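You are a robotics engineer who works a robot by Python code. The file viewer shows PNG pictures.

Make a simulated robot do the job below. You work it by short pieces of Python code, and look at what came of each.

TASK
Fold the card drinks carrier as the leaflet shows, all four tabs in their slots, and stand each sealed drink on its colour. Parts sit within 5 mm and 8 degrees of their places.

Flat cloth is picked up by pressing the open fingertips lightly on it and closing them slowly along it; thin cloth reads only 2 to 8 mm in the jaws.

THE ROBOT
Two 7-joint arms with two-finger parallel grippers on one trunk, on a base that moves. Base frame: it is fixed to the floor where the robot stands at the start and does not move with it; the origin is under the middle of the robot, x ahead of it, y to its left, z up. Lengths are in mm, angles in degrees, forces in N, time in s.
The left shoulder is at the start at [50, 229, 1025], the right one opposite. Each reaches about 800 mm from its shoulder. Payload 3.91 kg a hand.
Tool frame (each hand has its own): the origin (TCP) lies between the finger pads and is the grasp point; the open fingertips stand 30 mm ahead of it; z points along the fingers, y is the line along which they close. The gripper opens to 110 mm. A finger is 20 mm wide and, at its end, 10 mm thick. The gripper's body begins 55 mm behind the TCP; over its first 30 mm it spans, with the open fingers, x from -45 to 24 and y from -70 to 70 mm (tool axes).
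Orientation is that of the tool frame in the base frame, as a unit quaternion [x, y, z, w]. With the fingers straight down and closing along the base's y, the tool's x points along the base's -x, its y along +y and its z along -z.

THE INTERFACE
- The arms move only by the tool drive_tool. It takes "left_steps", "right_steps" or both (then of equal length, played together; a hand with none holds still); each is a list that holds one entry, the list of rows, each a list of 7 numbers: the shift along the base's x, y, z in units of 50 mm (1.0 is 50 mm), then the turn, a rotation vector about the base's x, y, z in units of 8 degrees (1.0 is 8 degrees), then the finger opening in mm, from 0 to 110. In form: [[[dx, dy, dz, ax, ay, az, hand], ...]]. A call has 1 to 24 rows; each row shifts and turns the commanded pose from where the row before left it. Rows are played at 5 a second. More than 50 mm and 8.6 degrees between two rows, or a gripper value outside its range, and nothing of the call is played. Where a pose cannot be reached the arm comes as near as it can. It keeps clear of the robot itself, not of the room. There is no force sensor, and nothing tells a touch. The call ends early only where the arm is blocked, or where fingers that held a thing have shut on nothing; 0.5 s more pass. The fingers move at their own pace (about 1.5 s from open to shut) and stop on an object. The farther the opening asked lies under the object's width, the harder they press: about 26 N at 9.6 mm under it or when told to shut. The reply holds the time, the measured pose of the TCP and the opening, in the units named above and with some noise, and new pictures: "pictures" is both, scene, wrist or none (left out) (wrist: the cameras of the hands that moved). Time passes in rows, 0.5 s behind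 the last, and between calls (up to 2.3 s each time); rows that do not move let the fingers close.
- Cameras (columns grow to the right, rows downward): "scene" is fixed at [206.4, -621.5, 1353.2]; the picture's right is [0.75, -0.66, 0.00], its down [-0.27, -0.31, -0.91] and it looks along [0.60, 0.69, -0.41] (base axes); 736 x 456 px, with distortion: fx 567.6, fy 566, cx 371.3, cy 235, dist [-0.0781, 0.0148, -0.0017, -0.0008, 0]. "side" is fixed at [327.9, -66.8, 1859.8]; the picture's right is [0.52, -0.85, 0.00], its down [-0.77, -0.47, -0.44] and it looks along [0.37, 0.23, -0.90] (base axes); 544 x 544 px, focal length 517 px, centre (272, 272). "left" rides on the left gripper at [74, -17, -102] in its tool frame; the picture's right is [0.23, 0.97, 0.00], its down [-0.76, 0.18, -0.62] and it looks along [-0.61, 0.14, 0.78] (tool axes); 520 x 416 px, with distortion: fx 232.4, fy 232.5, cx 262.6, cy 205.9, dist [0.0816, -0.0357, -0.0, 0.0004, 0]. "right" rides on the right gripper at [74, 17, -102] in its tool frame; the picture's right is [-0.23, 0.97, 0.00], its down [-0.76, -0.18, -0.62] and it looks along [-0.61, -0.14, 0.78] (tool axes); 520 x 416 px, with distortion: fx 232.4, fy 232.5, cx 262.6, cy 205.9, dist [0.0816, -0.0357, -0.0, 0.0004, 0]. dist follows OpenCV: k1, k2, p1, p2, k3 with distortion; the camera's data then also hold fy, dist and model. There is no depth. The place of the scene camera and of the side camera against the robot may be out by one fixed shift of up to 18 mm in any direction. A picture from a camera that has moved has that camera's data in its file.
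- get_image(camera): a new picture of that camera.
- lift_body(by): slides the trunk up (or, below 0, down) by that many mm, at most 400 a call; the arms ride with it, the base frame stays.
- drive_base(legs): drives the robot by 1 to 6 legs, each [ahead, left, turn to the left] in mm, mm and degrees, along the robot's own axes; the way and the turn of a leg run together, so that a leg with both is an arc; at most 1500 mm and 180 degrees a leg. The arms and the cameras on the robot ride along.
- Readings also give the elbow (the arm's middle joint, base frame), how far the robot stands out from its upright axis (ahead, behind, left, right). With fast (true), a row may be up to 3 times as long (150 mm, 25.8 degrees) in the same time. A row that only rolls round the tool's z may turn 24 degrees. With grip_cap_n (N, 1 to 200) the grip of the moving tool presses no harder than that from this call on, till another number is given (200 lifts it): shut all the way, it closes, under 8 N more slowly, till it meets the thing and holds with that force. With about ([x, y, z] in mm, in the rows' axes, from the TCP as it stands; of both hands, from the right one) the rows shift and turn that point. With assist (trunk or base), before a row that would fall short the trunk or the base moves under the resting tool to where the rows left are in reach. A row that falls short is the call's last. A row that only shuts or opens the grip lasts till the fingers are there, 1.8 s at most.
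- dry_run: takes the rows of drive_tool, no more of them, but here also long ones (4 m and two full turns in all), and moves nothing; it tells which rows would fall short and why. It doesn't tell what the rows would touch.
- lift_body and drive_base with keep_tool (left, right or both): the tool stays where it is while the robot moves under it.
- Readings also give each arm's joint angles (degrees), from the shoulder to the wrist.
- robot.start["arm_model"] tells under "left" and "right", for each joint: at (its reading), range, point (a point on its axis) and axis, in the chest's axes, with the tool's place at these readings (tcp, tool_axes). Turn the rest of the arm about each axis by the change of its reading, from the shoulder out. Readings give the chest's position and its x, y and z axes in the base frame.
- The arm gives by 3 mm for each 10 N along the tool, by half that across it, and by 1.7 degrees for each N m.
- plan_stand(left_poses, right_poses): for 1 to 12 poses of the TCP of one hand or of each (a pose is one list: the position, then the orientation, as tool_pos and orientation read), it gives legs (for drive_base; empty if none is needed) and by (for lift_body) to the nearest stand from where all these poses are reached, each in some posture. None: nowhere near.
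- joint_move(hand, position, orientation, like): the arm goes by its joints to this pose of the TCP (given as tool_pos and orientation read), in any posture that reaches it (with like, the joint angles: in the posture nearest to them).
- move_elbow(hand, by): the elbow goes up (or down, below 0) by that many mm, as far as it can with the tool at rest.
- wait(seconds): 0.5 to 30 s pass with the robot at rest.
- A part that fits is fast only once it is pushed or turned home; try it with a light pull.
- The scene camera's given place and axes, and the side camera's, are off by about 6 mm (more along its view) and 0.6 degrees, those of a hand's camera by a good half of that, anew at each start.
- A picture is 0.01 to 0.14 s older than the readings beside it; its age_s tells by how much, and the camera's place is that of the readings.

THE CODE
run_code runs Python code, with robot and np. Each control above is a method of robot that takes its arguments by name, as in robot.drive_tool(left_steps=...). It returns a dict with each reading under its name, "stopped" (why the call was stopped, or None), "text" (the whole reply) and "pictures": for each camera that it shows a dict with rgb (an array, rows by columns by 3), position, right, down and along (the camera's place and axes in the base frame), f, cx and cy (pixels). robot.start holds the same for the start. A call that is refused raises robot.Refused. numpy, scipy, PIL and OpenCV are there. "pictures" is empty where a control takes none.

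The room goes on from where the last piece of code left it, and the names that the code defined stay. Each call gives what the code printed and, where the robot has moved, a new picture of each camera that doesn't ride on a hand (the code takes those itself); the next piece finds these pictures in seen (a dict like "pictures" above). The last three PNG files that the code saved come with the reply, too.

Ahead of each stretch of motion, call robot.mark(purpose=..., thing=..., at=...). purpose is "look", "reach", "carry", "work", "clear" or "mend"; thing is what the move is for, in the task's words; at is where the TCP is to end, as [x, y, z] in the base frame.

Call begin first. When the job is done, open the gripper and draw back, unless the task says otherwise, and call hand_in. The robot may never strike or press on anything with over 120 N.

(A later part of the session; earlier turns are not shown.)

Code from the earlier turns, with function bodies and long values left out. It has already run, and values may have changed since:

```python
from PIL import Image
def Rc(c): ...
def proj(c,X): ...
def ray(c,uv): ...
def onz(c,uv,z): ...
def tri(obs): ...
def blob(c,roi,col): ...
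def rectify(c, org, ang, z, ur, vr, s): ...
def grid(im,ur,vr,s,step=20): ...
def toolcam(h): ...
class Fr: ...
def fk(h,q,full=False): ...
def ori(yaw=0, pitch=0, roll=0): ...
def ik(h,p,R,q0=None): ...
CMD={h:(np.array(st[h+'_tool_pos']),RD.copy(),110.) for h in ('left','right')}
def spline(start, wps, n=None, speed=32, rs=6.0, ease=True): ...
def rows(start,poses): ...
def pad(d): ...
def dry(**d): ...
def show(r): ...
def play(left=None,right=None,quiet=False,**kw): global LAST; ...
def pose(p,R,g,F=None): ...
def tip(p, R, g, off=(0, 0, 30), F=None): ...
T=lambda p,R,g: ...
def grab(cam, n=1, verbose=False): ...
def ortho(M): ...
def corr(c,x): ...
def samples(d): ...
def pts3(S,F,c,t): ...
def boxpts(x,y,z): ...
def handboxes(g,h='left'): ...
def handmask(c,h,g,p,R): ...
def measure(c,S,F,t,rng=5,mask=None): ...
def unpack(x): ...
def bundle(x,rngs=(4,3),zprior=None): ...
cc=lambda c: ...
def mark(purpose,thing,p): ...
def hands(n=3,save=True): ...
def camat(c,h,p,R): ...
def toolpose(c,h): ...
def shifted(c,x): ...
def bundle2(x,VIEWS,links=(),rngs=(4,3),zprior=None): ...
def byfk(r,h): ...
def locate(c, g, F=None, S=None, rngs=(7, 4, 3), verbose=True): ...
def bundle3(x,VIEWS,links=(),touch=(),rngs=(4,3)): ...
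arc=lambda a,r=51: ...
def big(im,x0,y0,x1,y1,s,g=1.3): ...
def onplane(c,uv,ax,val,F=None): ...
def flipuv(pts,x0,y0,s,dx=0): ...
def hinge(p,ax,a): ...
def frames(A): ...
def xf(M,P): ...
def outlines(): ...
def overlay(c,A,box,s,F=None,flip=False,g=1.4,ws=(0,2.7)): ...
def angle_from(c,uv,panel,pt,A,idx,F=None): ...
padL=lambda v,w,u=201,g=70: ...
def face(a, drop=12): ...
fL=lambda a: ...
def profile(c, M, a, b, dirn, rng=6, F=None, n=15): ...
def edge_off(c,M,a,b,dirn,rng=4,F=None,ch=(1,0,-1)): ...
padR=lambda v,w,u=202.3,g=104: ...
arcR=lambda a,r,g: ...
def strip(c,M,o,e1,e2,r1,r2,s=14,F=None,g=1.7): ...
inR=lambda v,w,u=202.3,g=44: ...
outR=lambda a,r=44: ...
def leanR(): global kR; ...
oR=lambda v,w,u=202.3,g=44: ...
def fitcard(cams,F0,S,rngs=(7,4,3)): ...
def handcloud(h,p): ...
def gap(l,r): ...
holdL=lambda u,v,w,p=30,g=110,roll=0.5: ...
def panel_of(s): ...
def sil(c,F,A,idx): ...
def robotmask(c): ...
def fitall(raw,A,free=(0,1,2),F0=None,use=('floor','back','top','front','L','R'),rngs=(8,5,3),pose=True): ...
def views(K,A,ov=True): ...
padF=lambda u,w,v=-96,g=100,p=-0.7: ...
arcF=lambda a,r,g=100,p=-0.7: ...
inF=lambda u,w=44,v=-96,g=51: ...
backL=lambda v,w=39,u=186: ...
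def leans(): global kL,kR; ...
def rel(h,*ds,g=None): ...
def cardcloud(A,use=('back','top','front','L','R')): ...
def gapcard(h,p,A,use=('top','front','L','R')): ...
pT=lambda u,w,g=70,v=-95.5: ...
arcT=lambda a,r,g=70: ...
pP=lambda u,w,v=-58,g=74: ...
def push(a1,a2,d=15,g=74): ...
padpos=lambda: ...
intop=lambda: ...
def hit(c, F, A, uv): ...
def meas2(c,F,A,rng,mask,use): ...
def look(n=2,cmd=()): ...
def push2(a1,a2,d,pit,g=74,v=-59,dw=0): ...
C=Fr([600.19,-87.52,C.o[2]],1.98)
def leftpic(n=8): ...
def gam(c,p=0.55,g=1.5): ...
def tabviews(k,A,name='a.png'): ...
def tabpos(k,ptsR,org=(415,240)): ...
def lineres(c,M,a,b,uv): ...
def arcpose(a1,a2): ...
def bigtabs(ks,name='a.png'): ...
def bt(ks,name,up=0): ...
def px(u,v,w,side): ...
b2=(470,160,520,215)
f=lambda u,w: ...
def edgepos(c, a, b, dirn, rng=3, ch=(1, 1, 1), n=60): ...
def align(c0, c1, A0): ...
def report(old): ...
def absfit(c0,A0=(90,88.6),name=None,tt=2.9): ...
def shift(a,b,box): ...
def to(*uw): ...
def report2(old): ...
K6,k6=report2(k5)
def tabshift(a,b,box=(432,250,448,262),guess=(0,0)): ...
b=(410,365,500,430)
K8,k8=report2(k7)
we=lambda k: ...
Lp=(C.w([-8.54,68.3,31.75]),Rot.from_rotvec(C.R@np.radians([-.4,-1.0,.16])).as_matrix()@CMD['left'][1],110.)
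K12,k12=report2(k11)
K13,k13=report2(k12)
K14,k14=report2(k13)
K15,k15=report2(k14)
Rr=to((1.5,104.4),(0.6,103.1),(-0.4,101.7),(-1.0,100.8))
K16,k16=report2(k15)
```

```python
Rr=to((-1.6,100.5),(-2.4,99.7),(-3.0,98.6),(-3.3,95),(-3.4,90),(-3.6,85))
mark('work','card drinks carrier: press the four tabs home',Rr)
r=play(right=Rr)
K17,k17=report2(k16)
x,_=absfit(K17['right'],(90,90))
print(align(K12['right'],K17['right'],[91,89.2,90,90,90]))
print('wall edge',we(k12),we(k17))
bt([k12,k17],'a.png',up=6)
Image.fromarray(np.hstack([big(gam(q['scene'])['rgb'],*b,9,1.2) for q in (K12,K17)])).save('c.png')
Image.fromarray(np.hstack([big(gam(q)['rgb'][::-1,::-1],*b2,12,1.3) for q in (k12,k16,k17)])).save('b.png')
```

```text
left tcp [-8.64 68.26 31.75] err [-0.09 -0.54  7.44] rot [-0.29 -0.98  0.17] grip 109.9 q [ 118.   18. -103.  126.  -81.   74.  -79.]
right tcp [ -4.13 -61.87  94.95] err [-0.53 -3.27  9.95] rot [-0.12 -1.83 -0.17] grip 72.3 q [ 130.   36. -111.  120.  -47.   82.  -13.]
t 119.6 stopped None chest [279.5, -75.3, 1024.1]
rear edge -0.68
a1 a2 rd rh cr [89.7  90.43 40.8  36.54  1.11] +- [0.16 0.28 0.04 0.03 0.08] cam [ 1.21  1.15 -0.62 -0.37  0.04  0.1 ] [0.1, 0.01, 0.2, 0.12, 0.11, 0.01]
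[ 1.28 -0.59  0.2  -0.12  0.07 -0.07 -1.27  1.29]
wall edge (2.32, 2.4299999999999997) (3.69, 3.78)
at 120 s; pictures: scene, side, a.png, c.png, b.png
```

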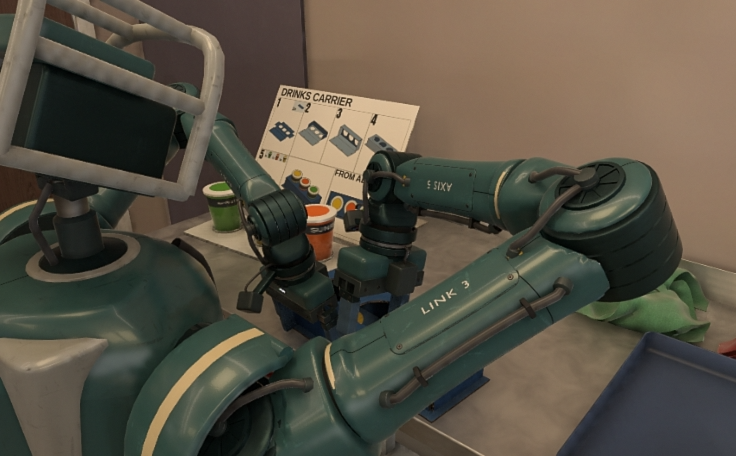

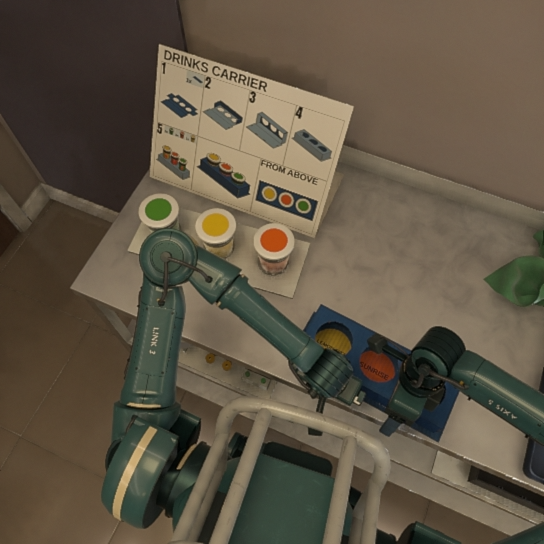

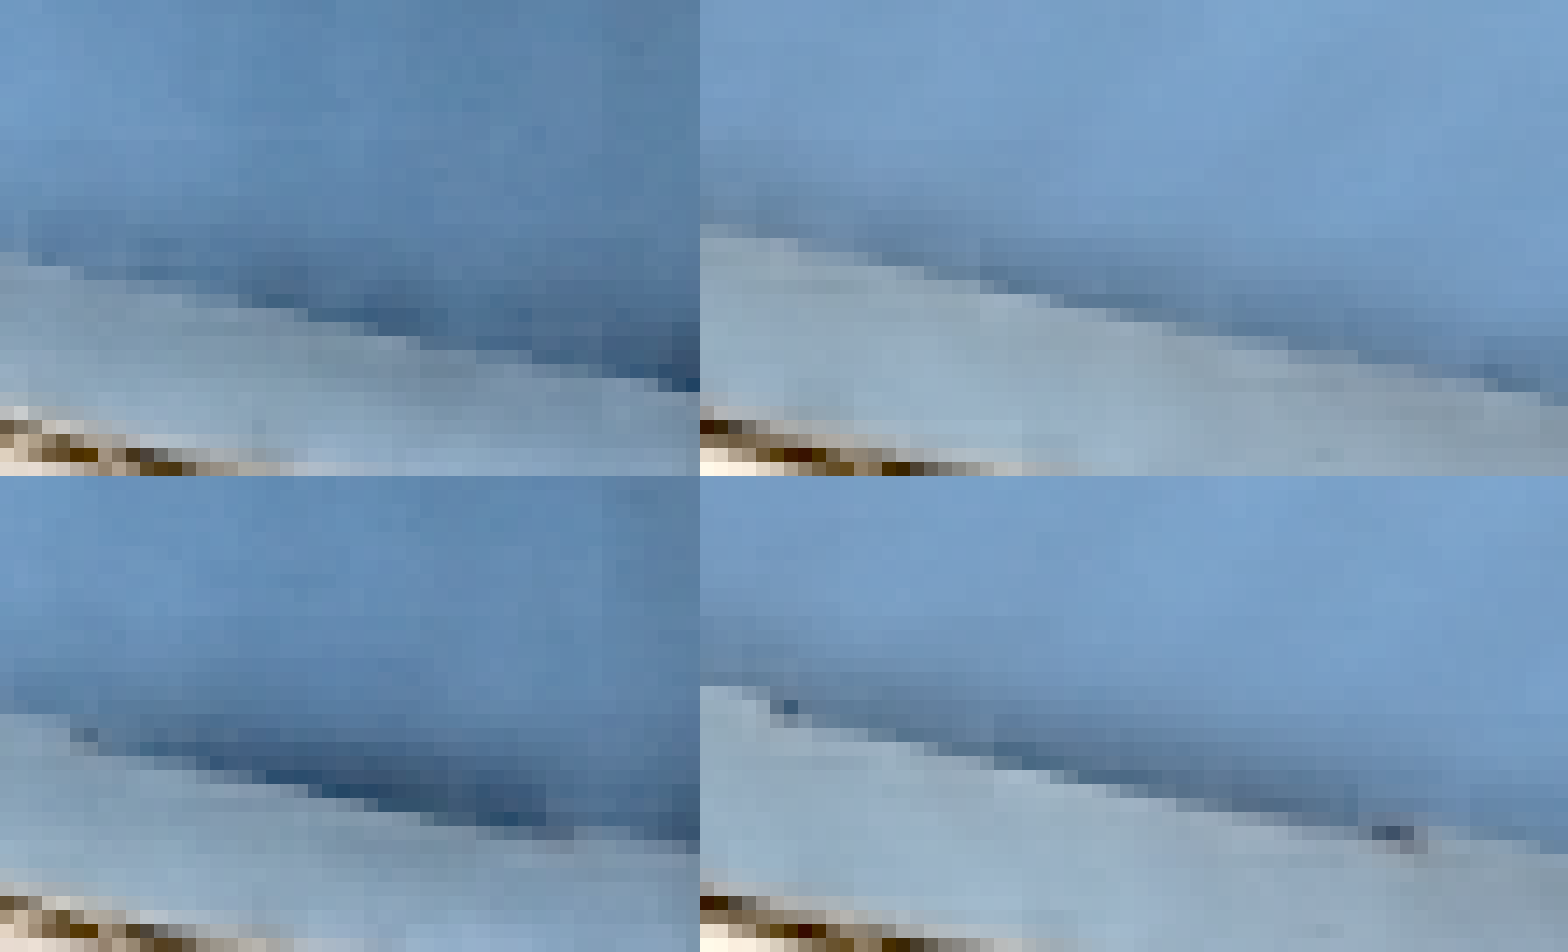

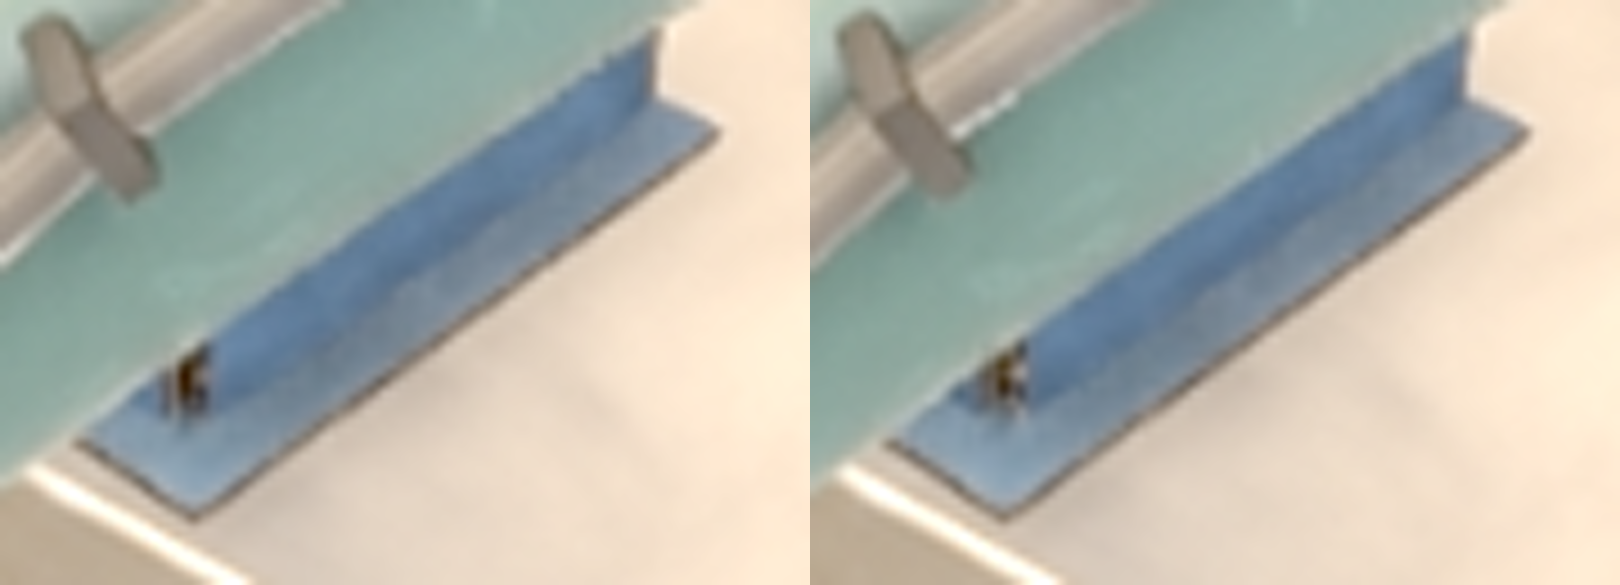

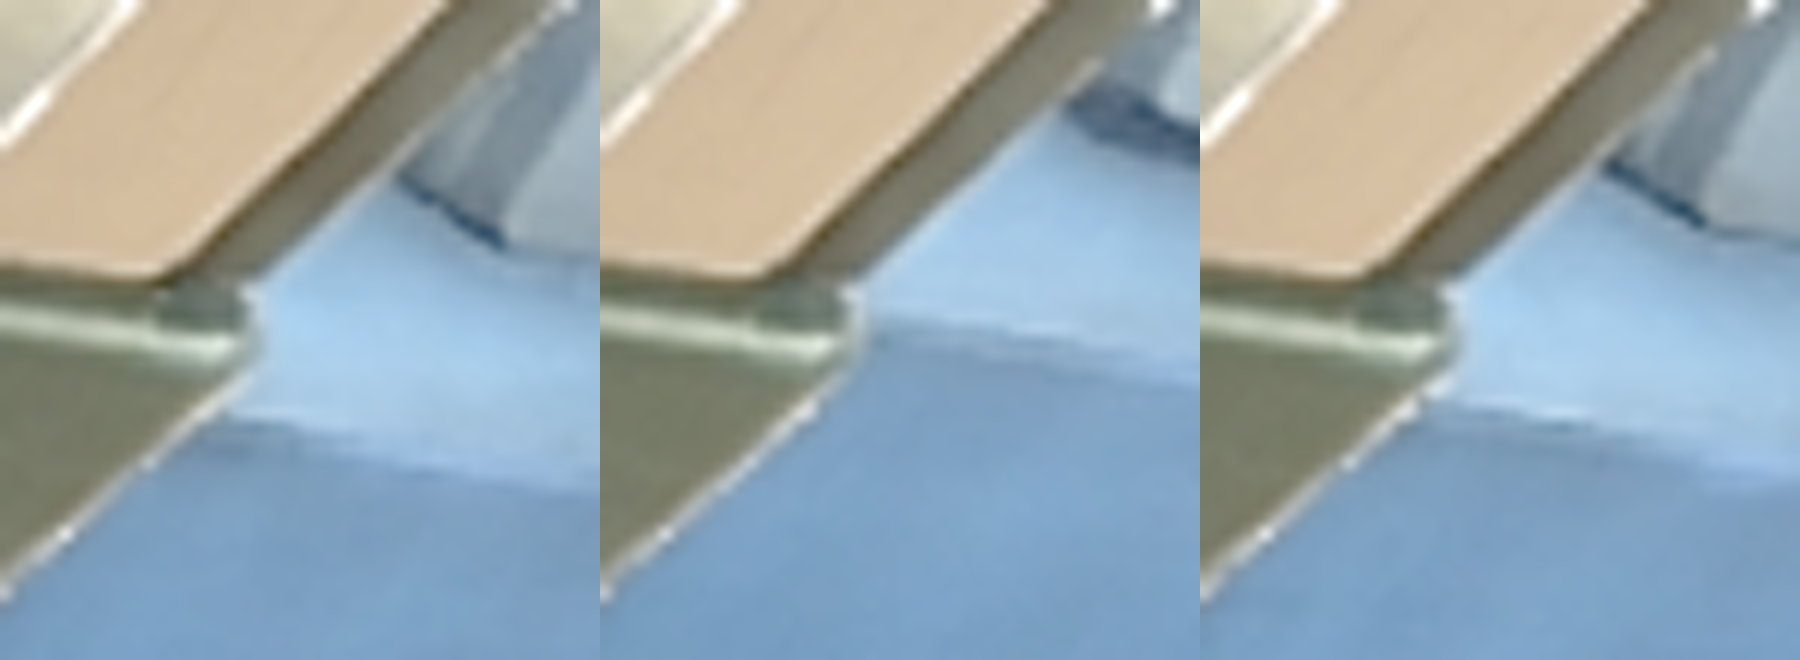

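```python
Rr=to((-3.4,89),(-3.0,95),(-2.6,99.2),(-1.8,101.6),(-1.0,102.9))
mark('clear','card drinks carrier: check that the tabs hold',Rr)
r=play(right=Rr)
K18,k18=report2(k17)
x,_=absfit(K18['right'],(89,90.4))
print('wall edge',we(k17),we(k18))
print(align(K16['right'],K18['right'],[88.2,90.5,90,90,90]))
bt([k17,k18],'a.png',up=6)
Image.fromarray(np.hstack([big(gam(q)['rgb'][::-1,::-1],*b2,12,1.3) for q in (k16,k17,k18)])).save('b.png')
```

```text
left tcp [-8.54 68.26 31.75] err [ 0.01 -0.54  7.44] rot [-0.28 -0.75  0.17] grip 109.9 q [ 118.   18. -102.  126.  -81.   74.  -79.]
right tcp [ -1.57 -60.26 101.25] err [-0.57 -1.66 -1.65] rot [-0.15 -0.12 -0.  ] grip 73.9 q [ 130.   36. -110.  118.  -45.   84.  -14.]
t 120.7 stopped None chest [281.3, -73.1, 1024.5]
rear edge 0.91
a1 a2 rd rh cr [87.96 90.16 40.81 36.54  1.09] +- [0.16 0.28 0.04 0.03 0.08] cam [ 0.98 -0.12 -0.58 -0.41  0.02  0.03] [0.11, 0.09, 0.19, 0.1, 0.1, 0.09]
wall edge (3.69, 3.78) (3.48, 3.38)
[ 0.16 -0.16  0.6   0.09  0.2   0.11 -0.34  0.15]
at 121 s; pictures: scene, side, a.png, b.png
```

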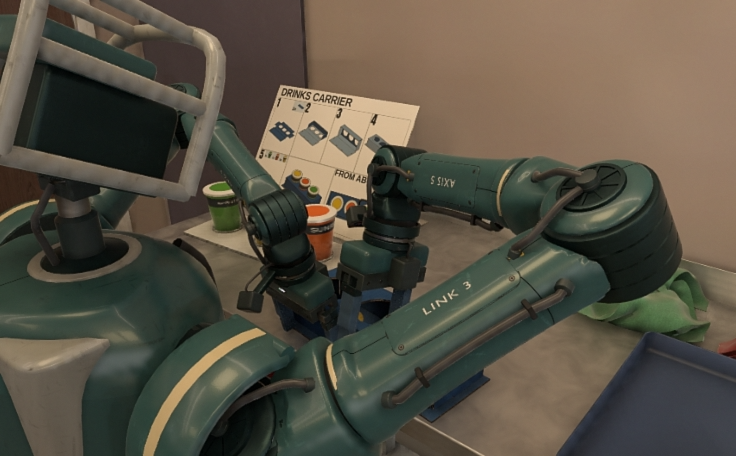

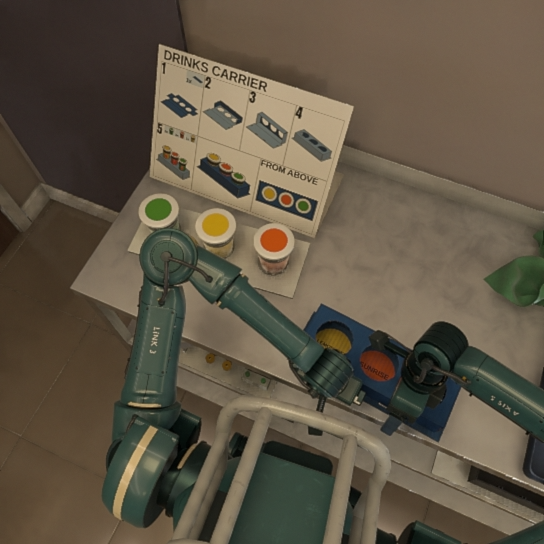

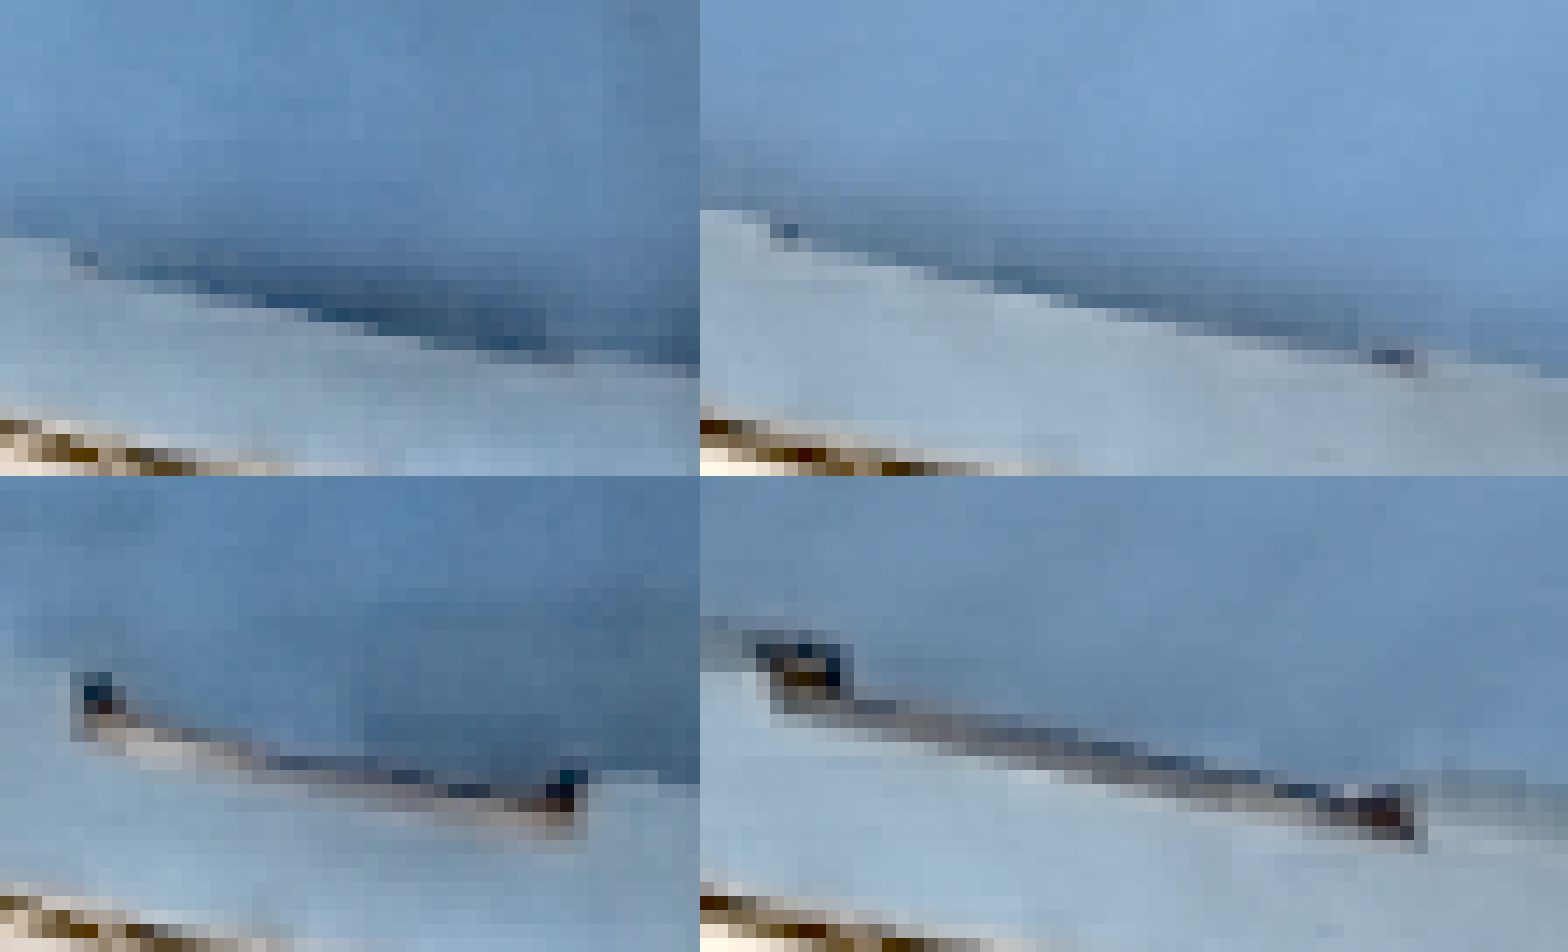

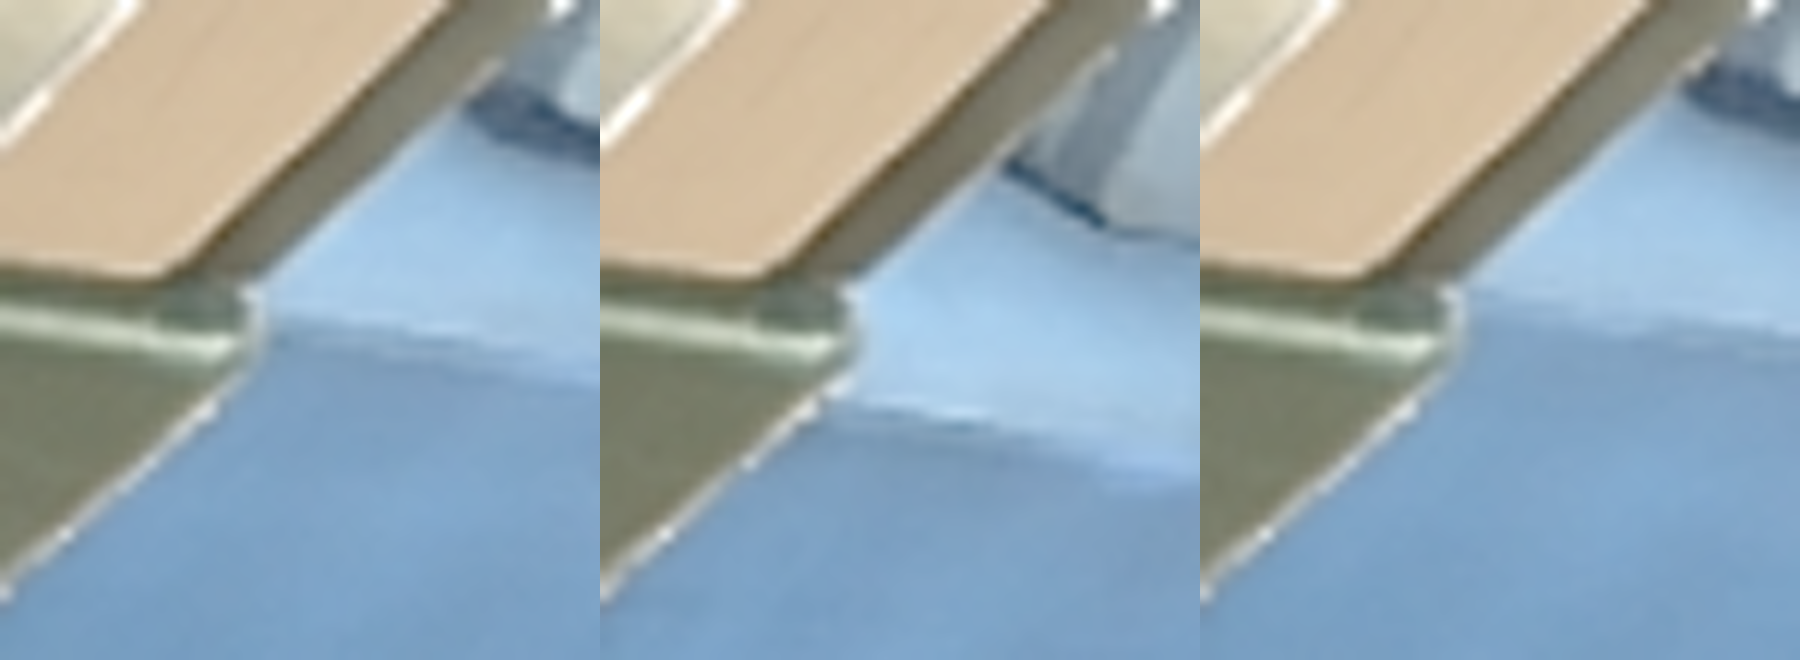

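```python
Rr=to((-1.4,101.8),(-2.0,100.6),(-2.7,99.5),(-3.2,97.5),(-3.4,92),(-3.5,85),(-3.5,79),(-3.5,74))
mark('work','card drinks carrier: press the four tabs home firmly',Rr)
r=play(right=Rr)
K19,k19=report2(k18)
x,_=absfit(K19['right'],(90,90))
print('wall edge',we(k17),we(k19))
bt([k17,k19],'a.png',up=6)
Image.fromarray(np.hstack([big(gam(q)['rgb'][::-1,::-1],*b2,12,1.3) for q in (k12,k17,k19)])).save('b.png')
```

```text
left tcp [-8.74 68.26 31.75] err [-0.19 -0.53  7.44] rot [-0.19 -1.21  0.29] grip 109.9 q [ 118.   18. -103.  126.  -82.   74.  -79.]
right tcp [ -4.09 -60.58  94.05] err [-0.59 -1.98 20.05] rot [ 0.03 -3.31 -0.11] grip 70.8 q [ 130.   36. -111.  120.  -48.   81.  -12.]
t 122.6 stopped None chest [278.9, -73.3, 1024.8]
rear edge -0.69
a1 a2 rd rh cr [89.81 90.46 40.8  36.52  1.12] +- [0.16 0.28 0.04 0.03 0.08] cam [ 0.36 -0.05 -0.3  -0.3   0.05  0.07] [0.1, 0.1, 0.18, 0.11, 0.12, 0.1]
wall edge (3.69, 3.78) (3.62, 3.8)
at 123 s; pictures: scene, side, a.png, b.png
```

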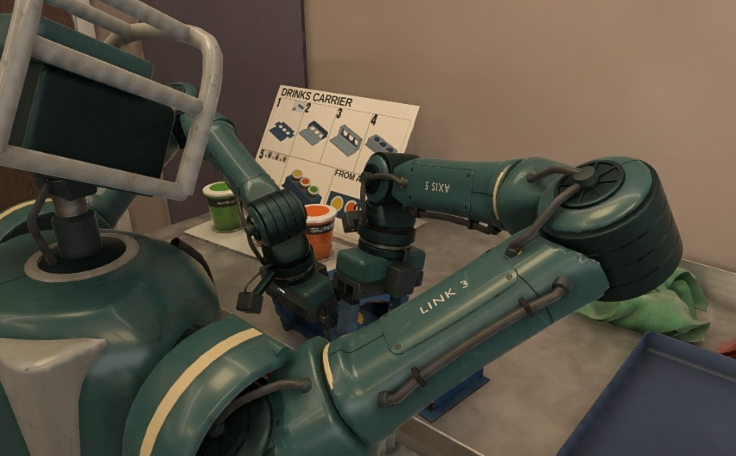

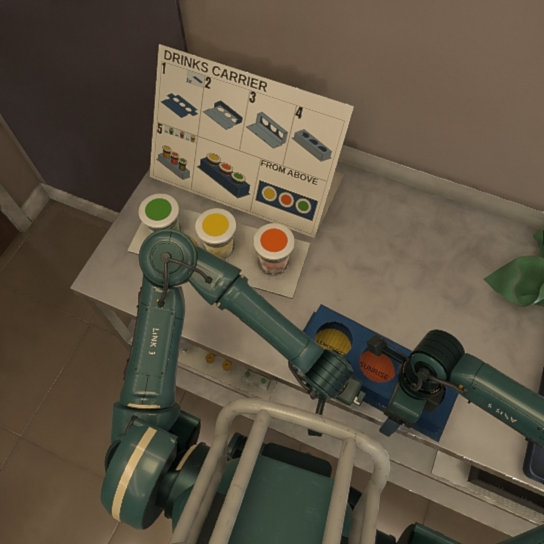

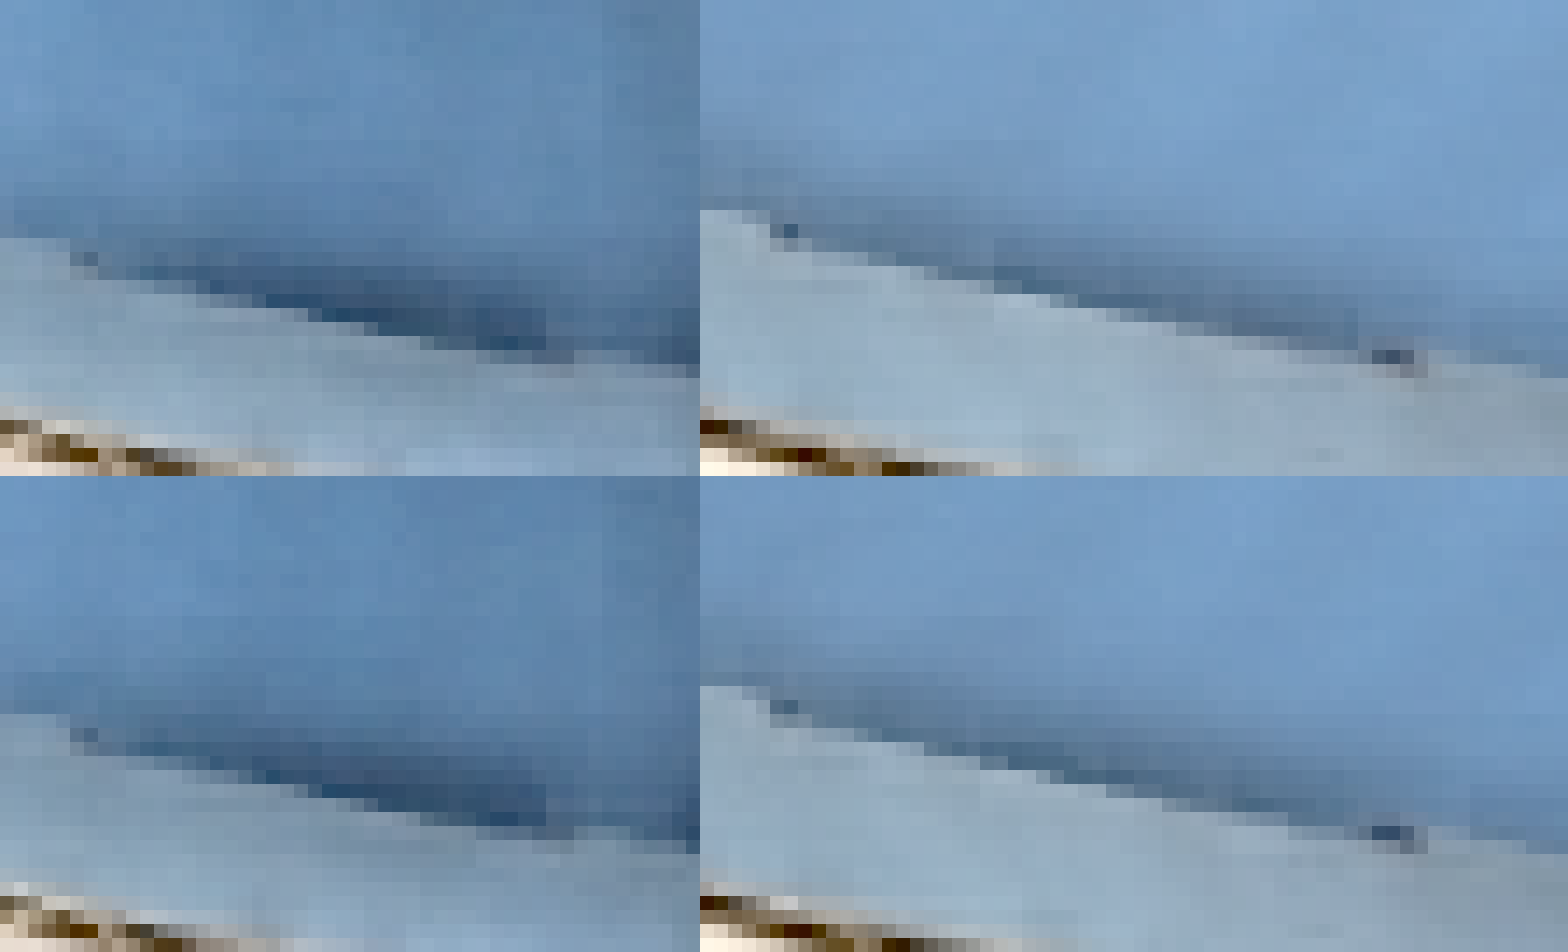

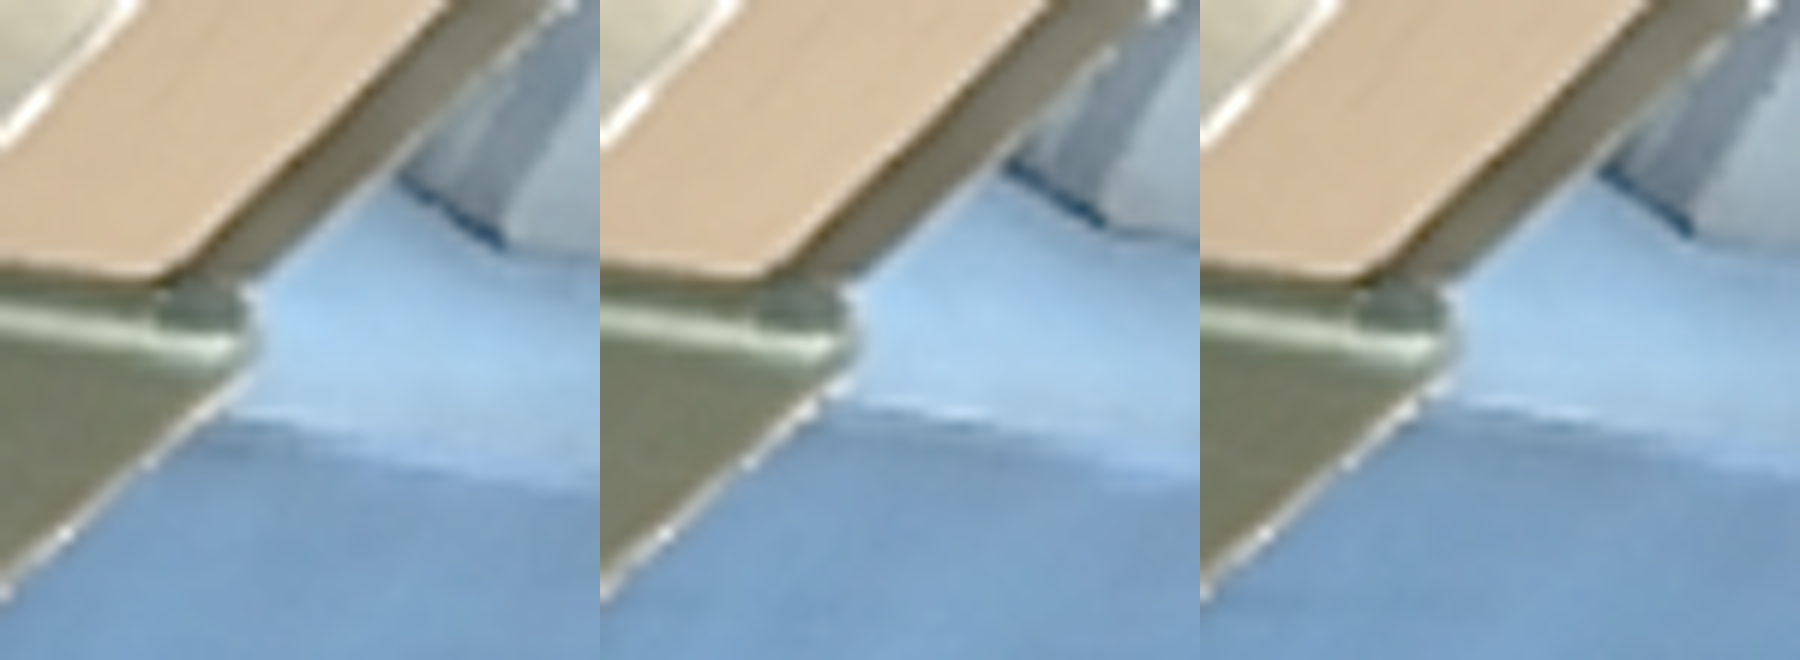

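```python
robot.wait(seconds=4)
Rr=to((-3.5,79),(-3.5,86),(-3.4,93),(-3.3,98.5),(-2.9,101.2),(-2.2,102.6))
mark('clear','card drinks carrier: check that the tabs hold',Rr)
r=play(right=Rr)
K20,k20=report2(k19)
x,_=absfit(K20['right'],(89,90.4))
print(align(K16['right'],K20['right'],[88.2,90.5,90,90,90]))
bt([k19,k20],'a.png',up=6)
Image.fromarray(np.hstack([big(gam(q)['rgb'][::-1,::-1],*b2,12,1.3) for q in (k16,k19,k20)])).save('b.png')
Image.fromarray(np.hstack([big(gam(q['scene'])['rgb'],*b,9,1.2) for q in (K19,K20)])).save('c.png')
```

```text
left tcp [-8.53 68.36 31.75] err [ 0.02 -0.44  7.44] rot [-0.41 -0.64  0.27] grip 109.9 q [ 119.   18. -103.  126.  -81.   73.  -79.]
right tcp [ -2.38 -60.33 101.45] err [-0.18 -1.73 -1.15] rot [-0.23 -0.04  0.01] grip 73.5 q [ 130.   36. -111.  118.  -45.   83.  -14.]
t 128.3 stopped None chest [279.5, -74.1, 1024.5]
rear edge 1.27
a1 a2 rd rh cr [87.65 90.41 40.8  36.56  1.11] +- [0.16 0.27 0.04 0.03 0.08] cam [ 0.85  0.34 -0.29 -0.3   0.03  0.01] [0.11, 0.09, 0.19, 0.1, 0.1, 0.11]
[-1.37  0.1   0.61  0.13  0.17  0.03 -0.34 -0.71]
at 128 s; pictures: scene, side, a.png, b.png, c.png
```

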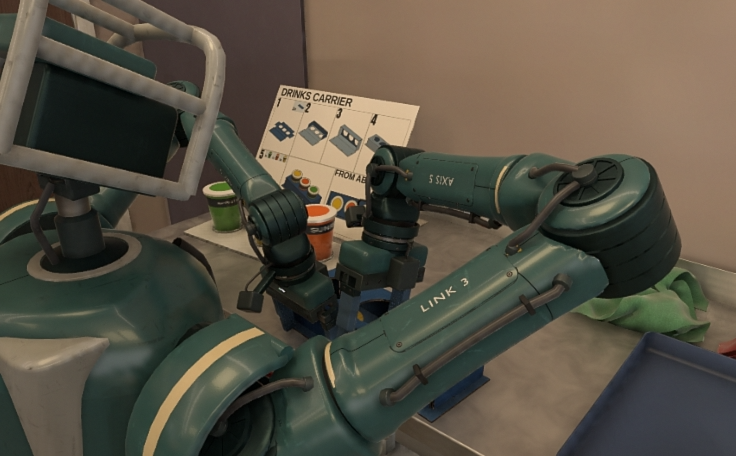

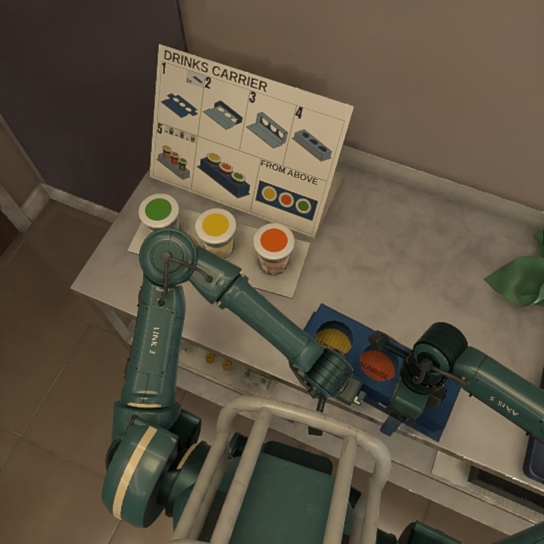

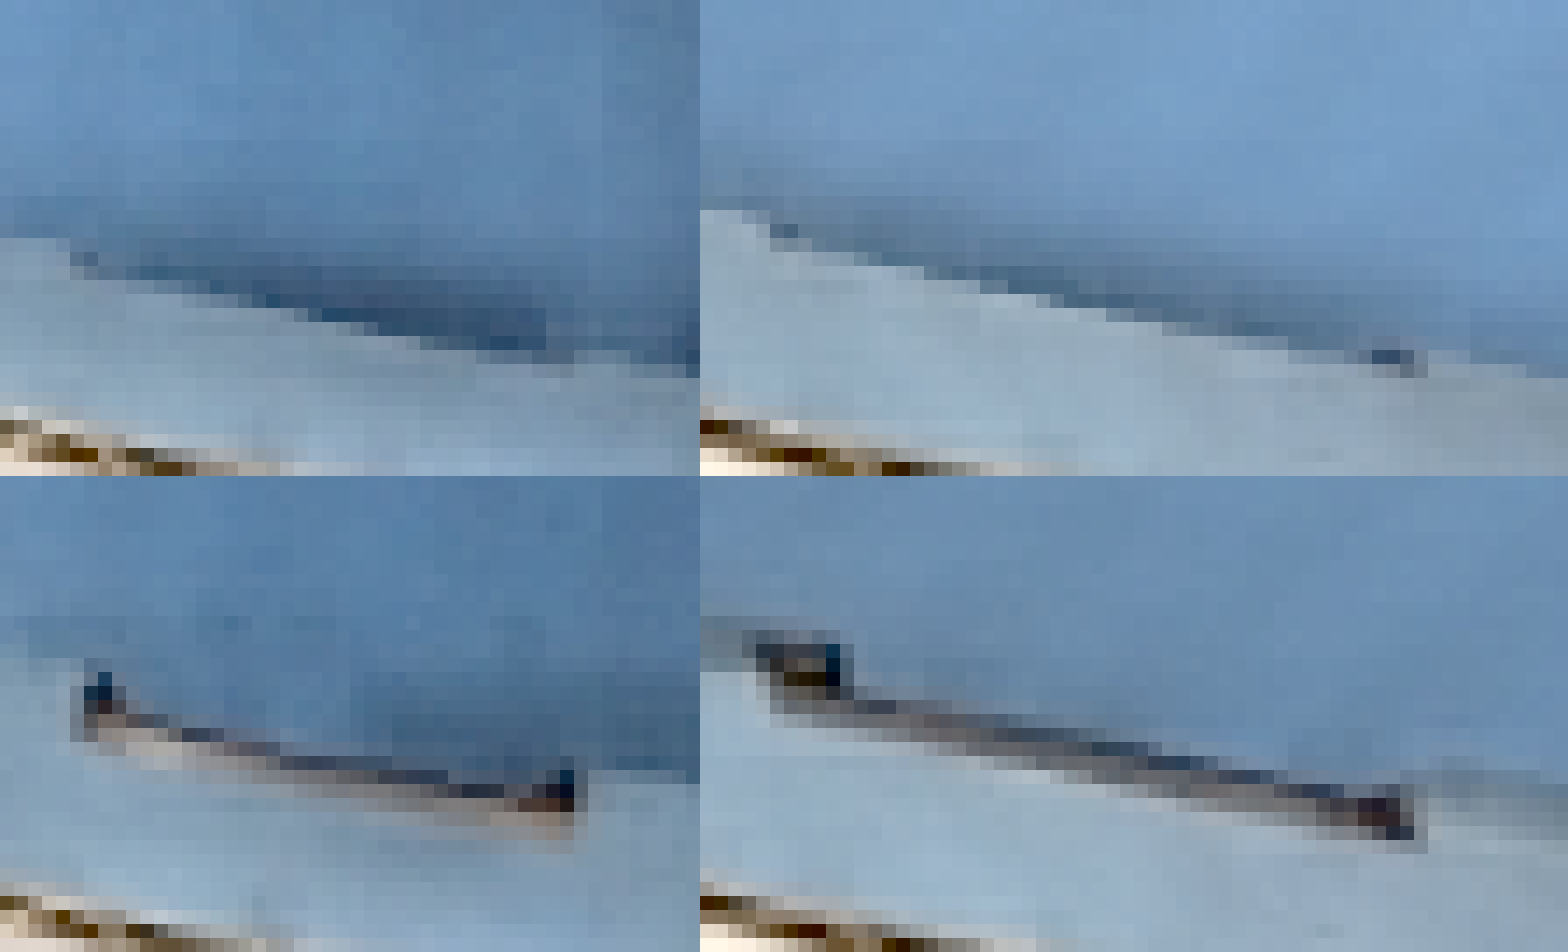

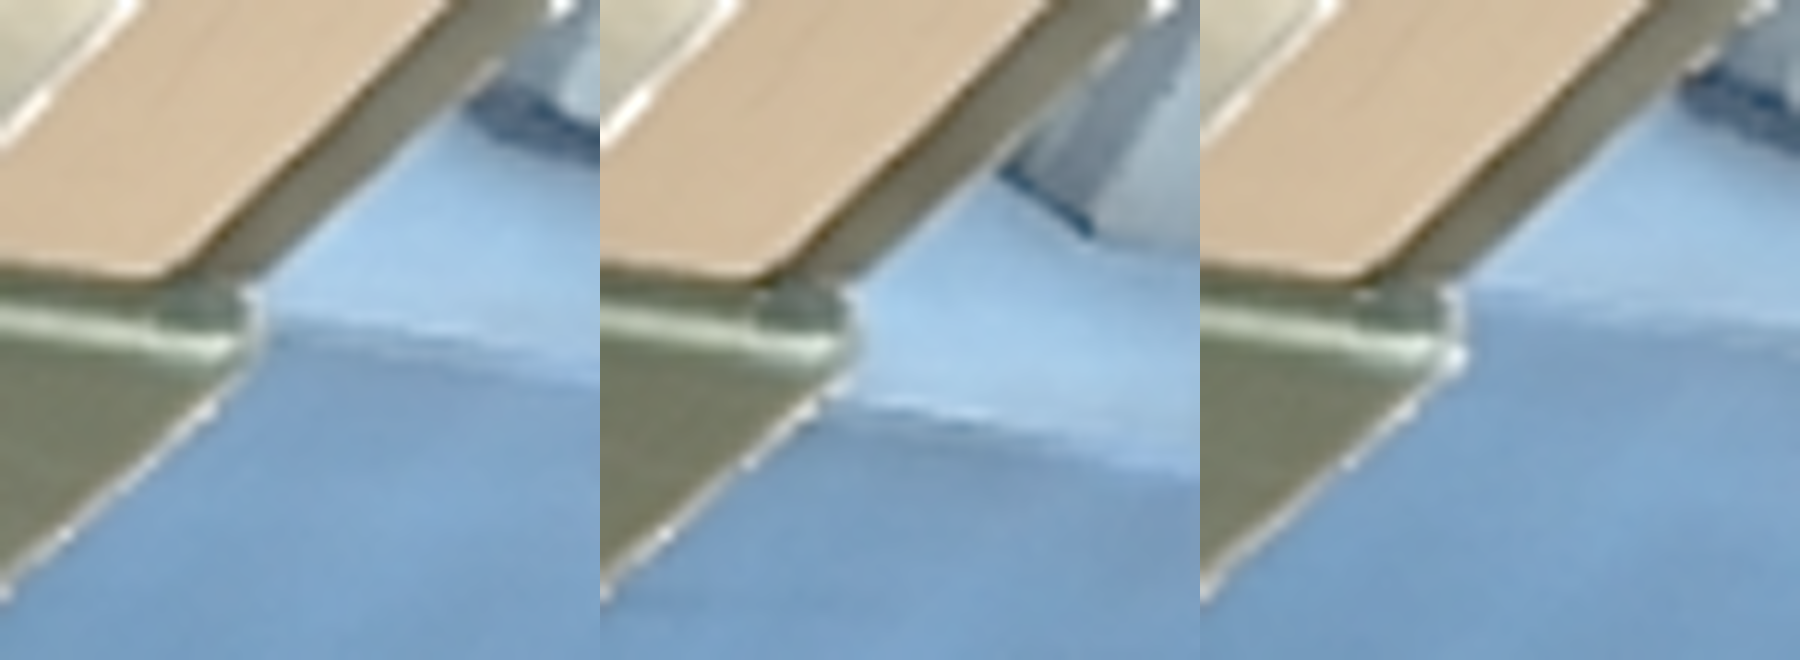

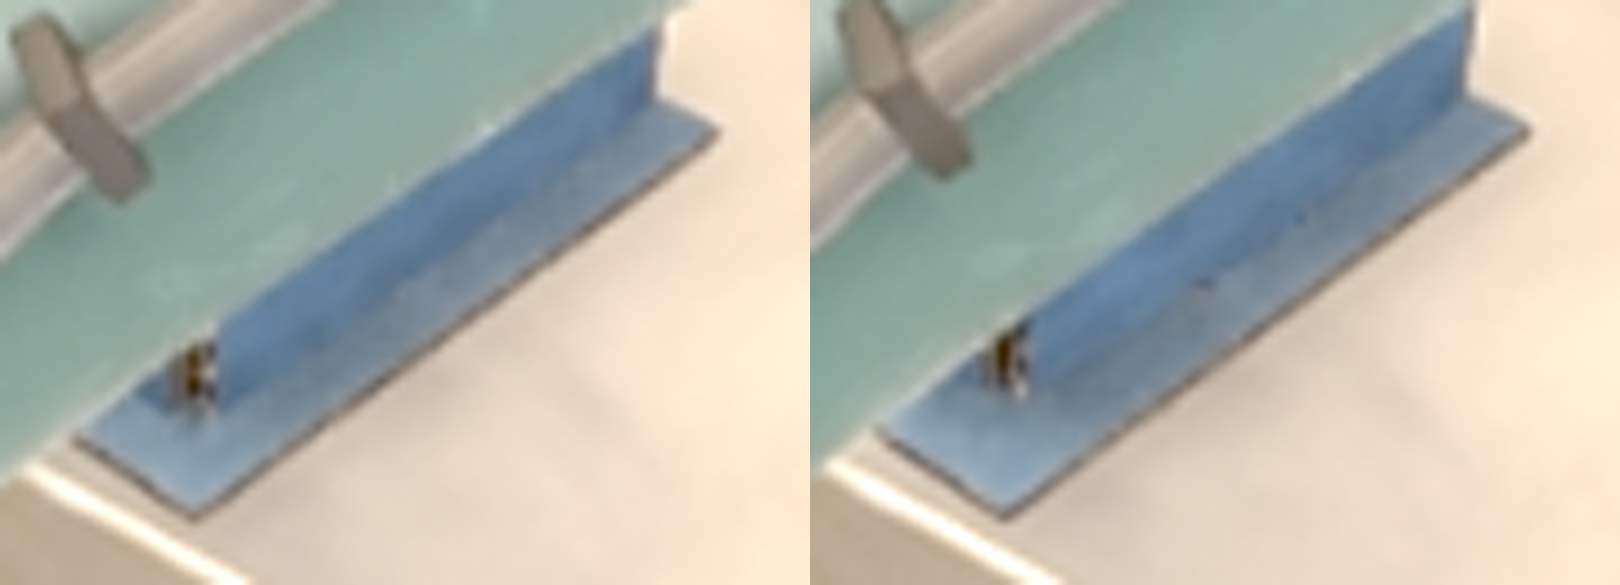

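```python
p0=push2(87.7,90.4,12,-15)[0]; base=CMD['right']
def arcpose(a1,a2,du=0,dw=0): return (base[0]+push2(a1,a2,12,-15)[0]-p0+C.R@[du,0,dw],base[1],base[2])
Rr=[arcpose(86,90.4,.5),arcpose(82,90.3,.6),arcpose(77,90.2,.6),arcpose(73,90.2,.6),arcpose(72,90.2,.6),arcpose(73,90.2,.3,-1),arcpose(77,90.1,0,-1.1),arcpose(81,90.1,0,-1.1),arcpose(83.5,90.1,0,-1.1),arcpose(84.3,90.1,0,-1.1)]
for p in Rr: print(C.l(p[0]),gap(CMD['left'],p))
print(gapcard('left',Lp,[72,90,90,90,90]),gapcard('left',Lp,[78,90,90,90,90]),gapcard('left',Lp,[72,90,90,90,90],('top',)))
```

```text
[  0.14 -58.6  104.97] 13
[  4.83 -58.6  110.45] 18
[ 11.02 -58.6  116.8 ] 25
[ 16.37 -58.6  121.68] 30
[ 17.78 -58.6  122.93] 30
[ 16.07 -58.6  120.68] 30
[ 10.46 -58.6  115.84] 25
[  5.48 -58.6  110.92] 19
[  2.52 -58.6  107.67] 16
[  1.6  -58.6  106.61] 15
13 10 13
at 128 s; pictures: none, as the robot has not moved
```

```python
mark('mend','card drinks carrier: lift the tabs clear and line them up',Rr)
r=play(right=Rr)
K21,k21=report2(k20)
x,_=absfit(K21['right'],(84.5,89.8))
print(align(K6['right'],K21['right'],[85,90.2,90,90,90]))
try: print('tab shift px, (du,dw)',tabshift(k6,k21))
except Exception as e: print(e)
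bt([k6,k21],'a.png',up=6)
Image.fromarray(np.hstack([big(gam(q['scene'])['rgb'],*b,9,1.2) for q in (K6,K21)])).save('c.png')
```

```text
left tcp [-8.53 68.36 31.75] err [ 0.02 -0.44  7.44] rot [-0.18 -0.98  0.29] grip 109.9 q [ 119.   18. -103.  126.  -81.   73.  -79.]
right tcp [  0.11 -60.92 106.35] err [-1.49 -2.32 -0.25] rot [-0.07 -0.21 -0.01] grip 73.5 q [ 130.   36. -110.  117.  -45.   84.  -14.]
t 130.6 stopped None chest [279.5, -74.1, 1024.5]
rear edge 2.69
a1 a2 rd rh cr [86.38 87.93 40.84 36.55  1.15] +- [0.16 0.3  0.05 0.03 0.08] cam [ 0.1   0.36 -0.28 -0.19 -0.01  0.03] [0.1, 0.09, 0.11, 0.22, 0.15, 0.1]
[-1.01  0.23  1.15 -0.03 -0.13 -0.09  0.76 -0.67]
tab shift px, (du,dw) (array([20.58, 14.23]), array([-1.33,  0.75]))
at 131 s; pictures: scene, side, a.png, c.png
```

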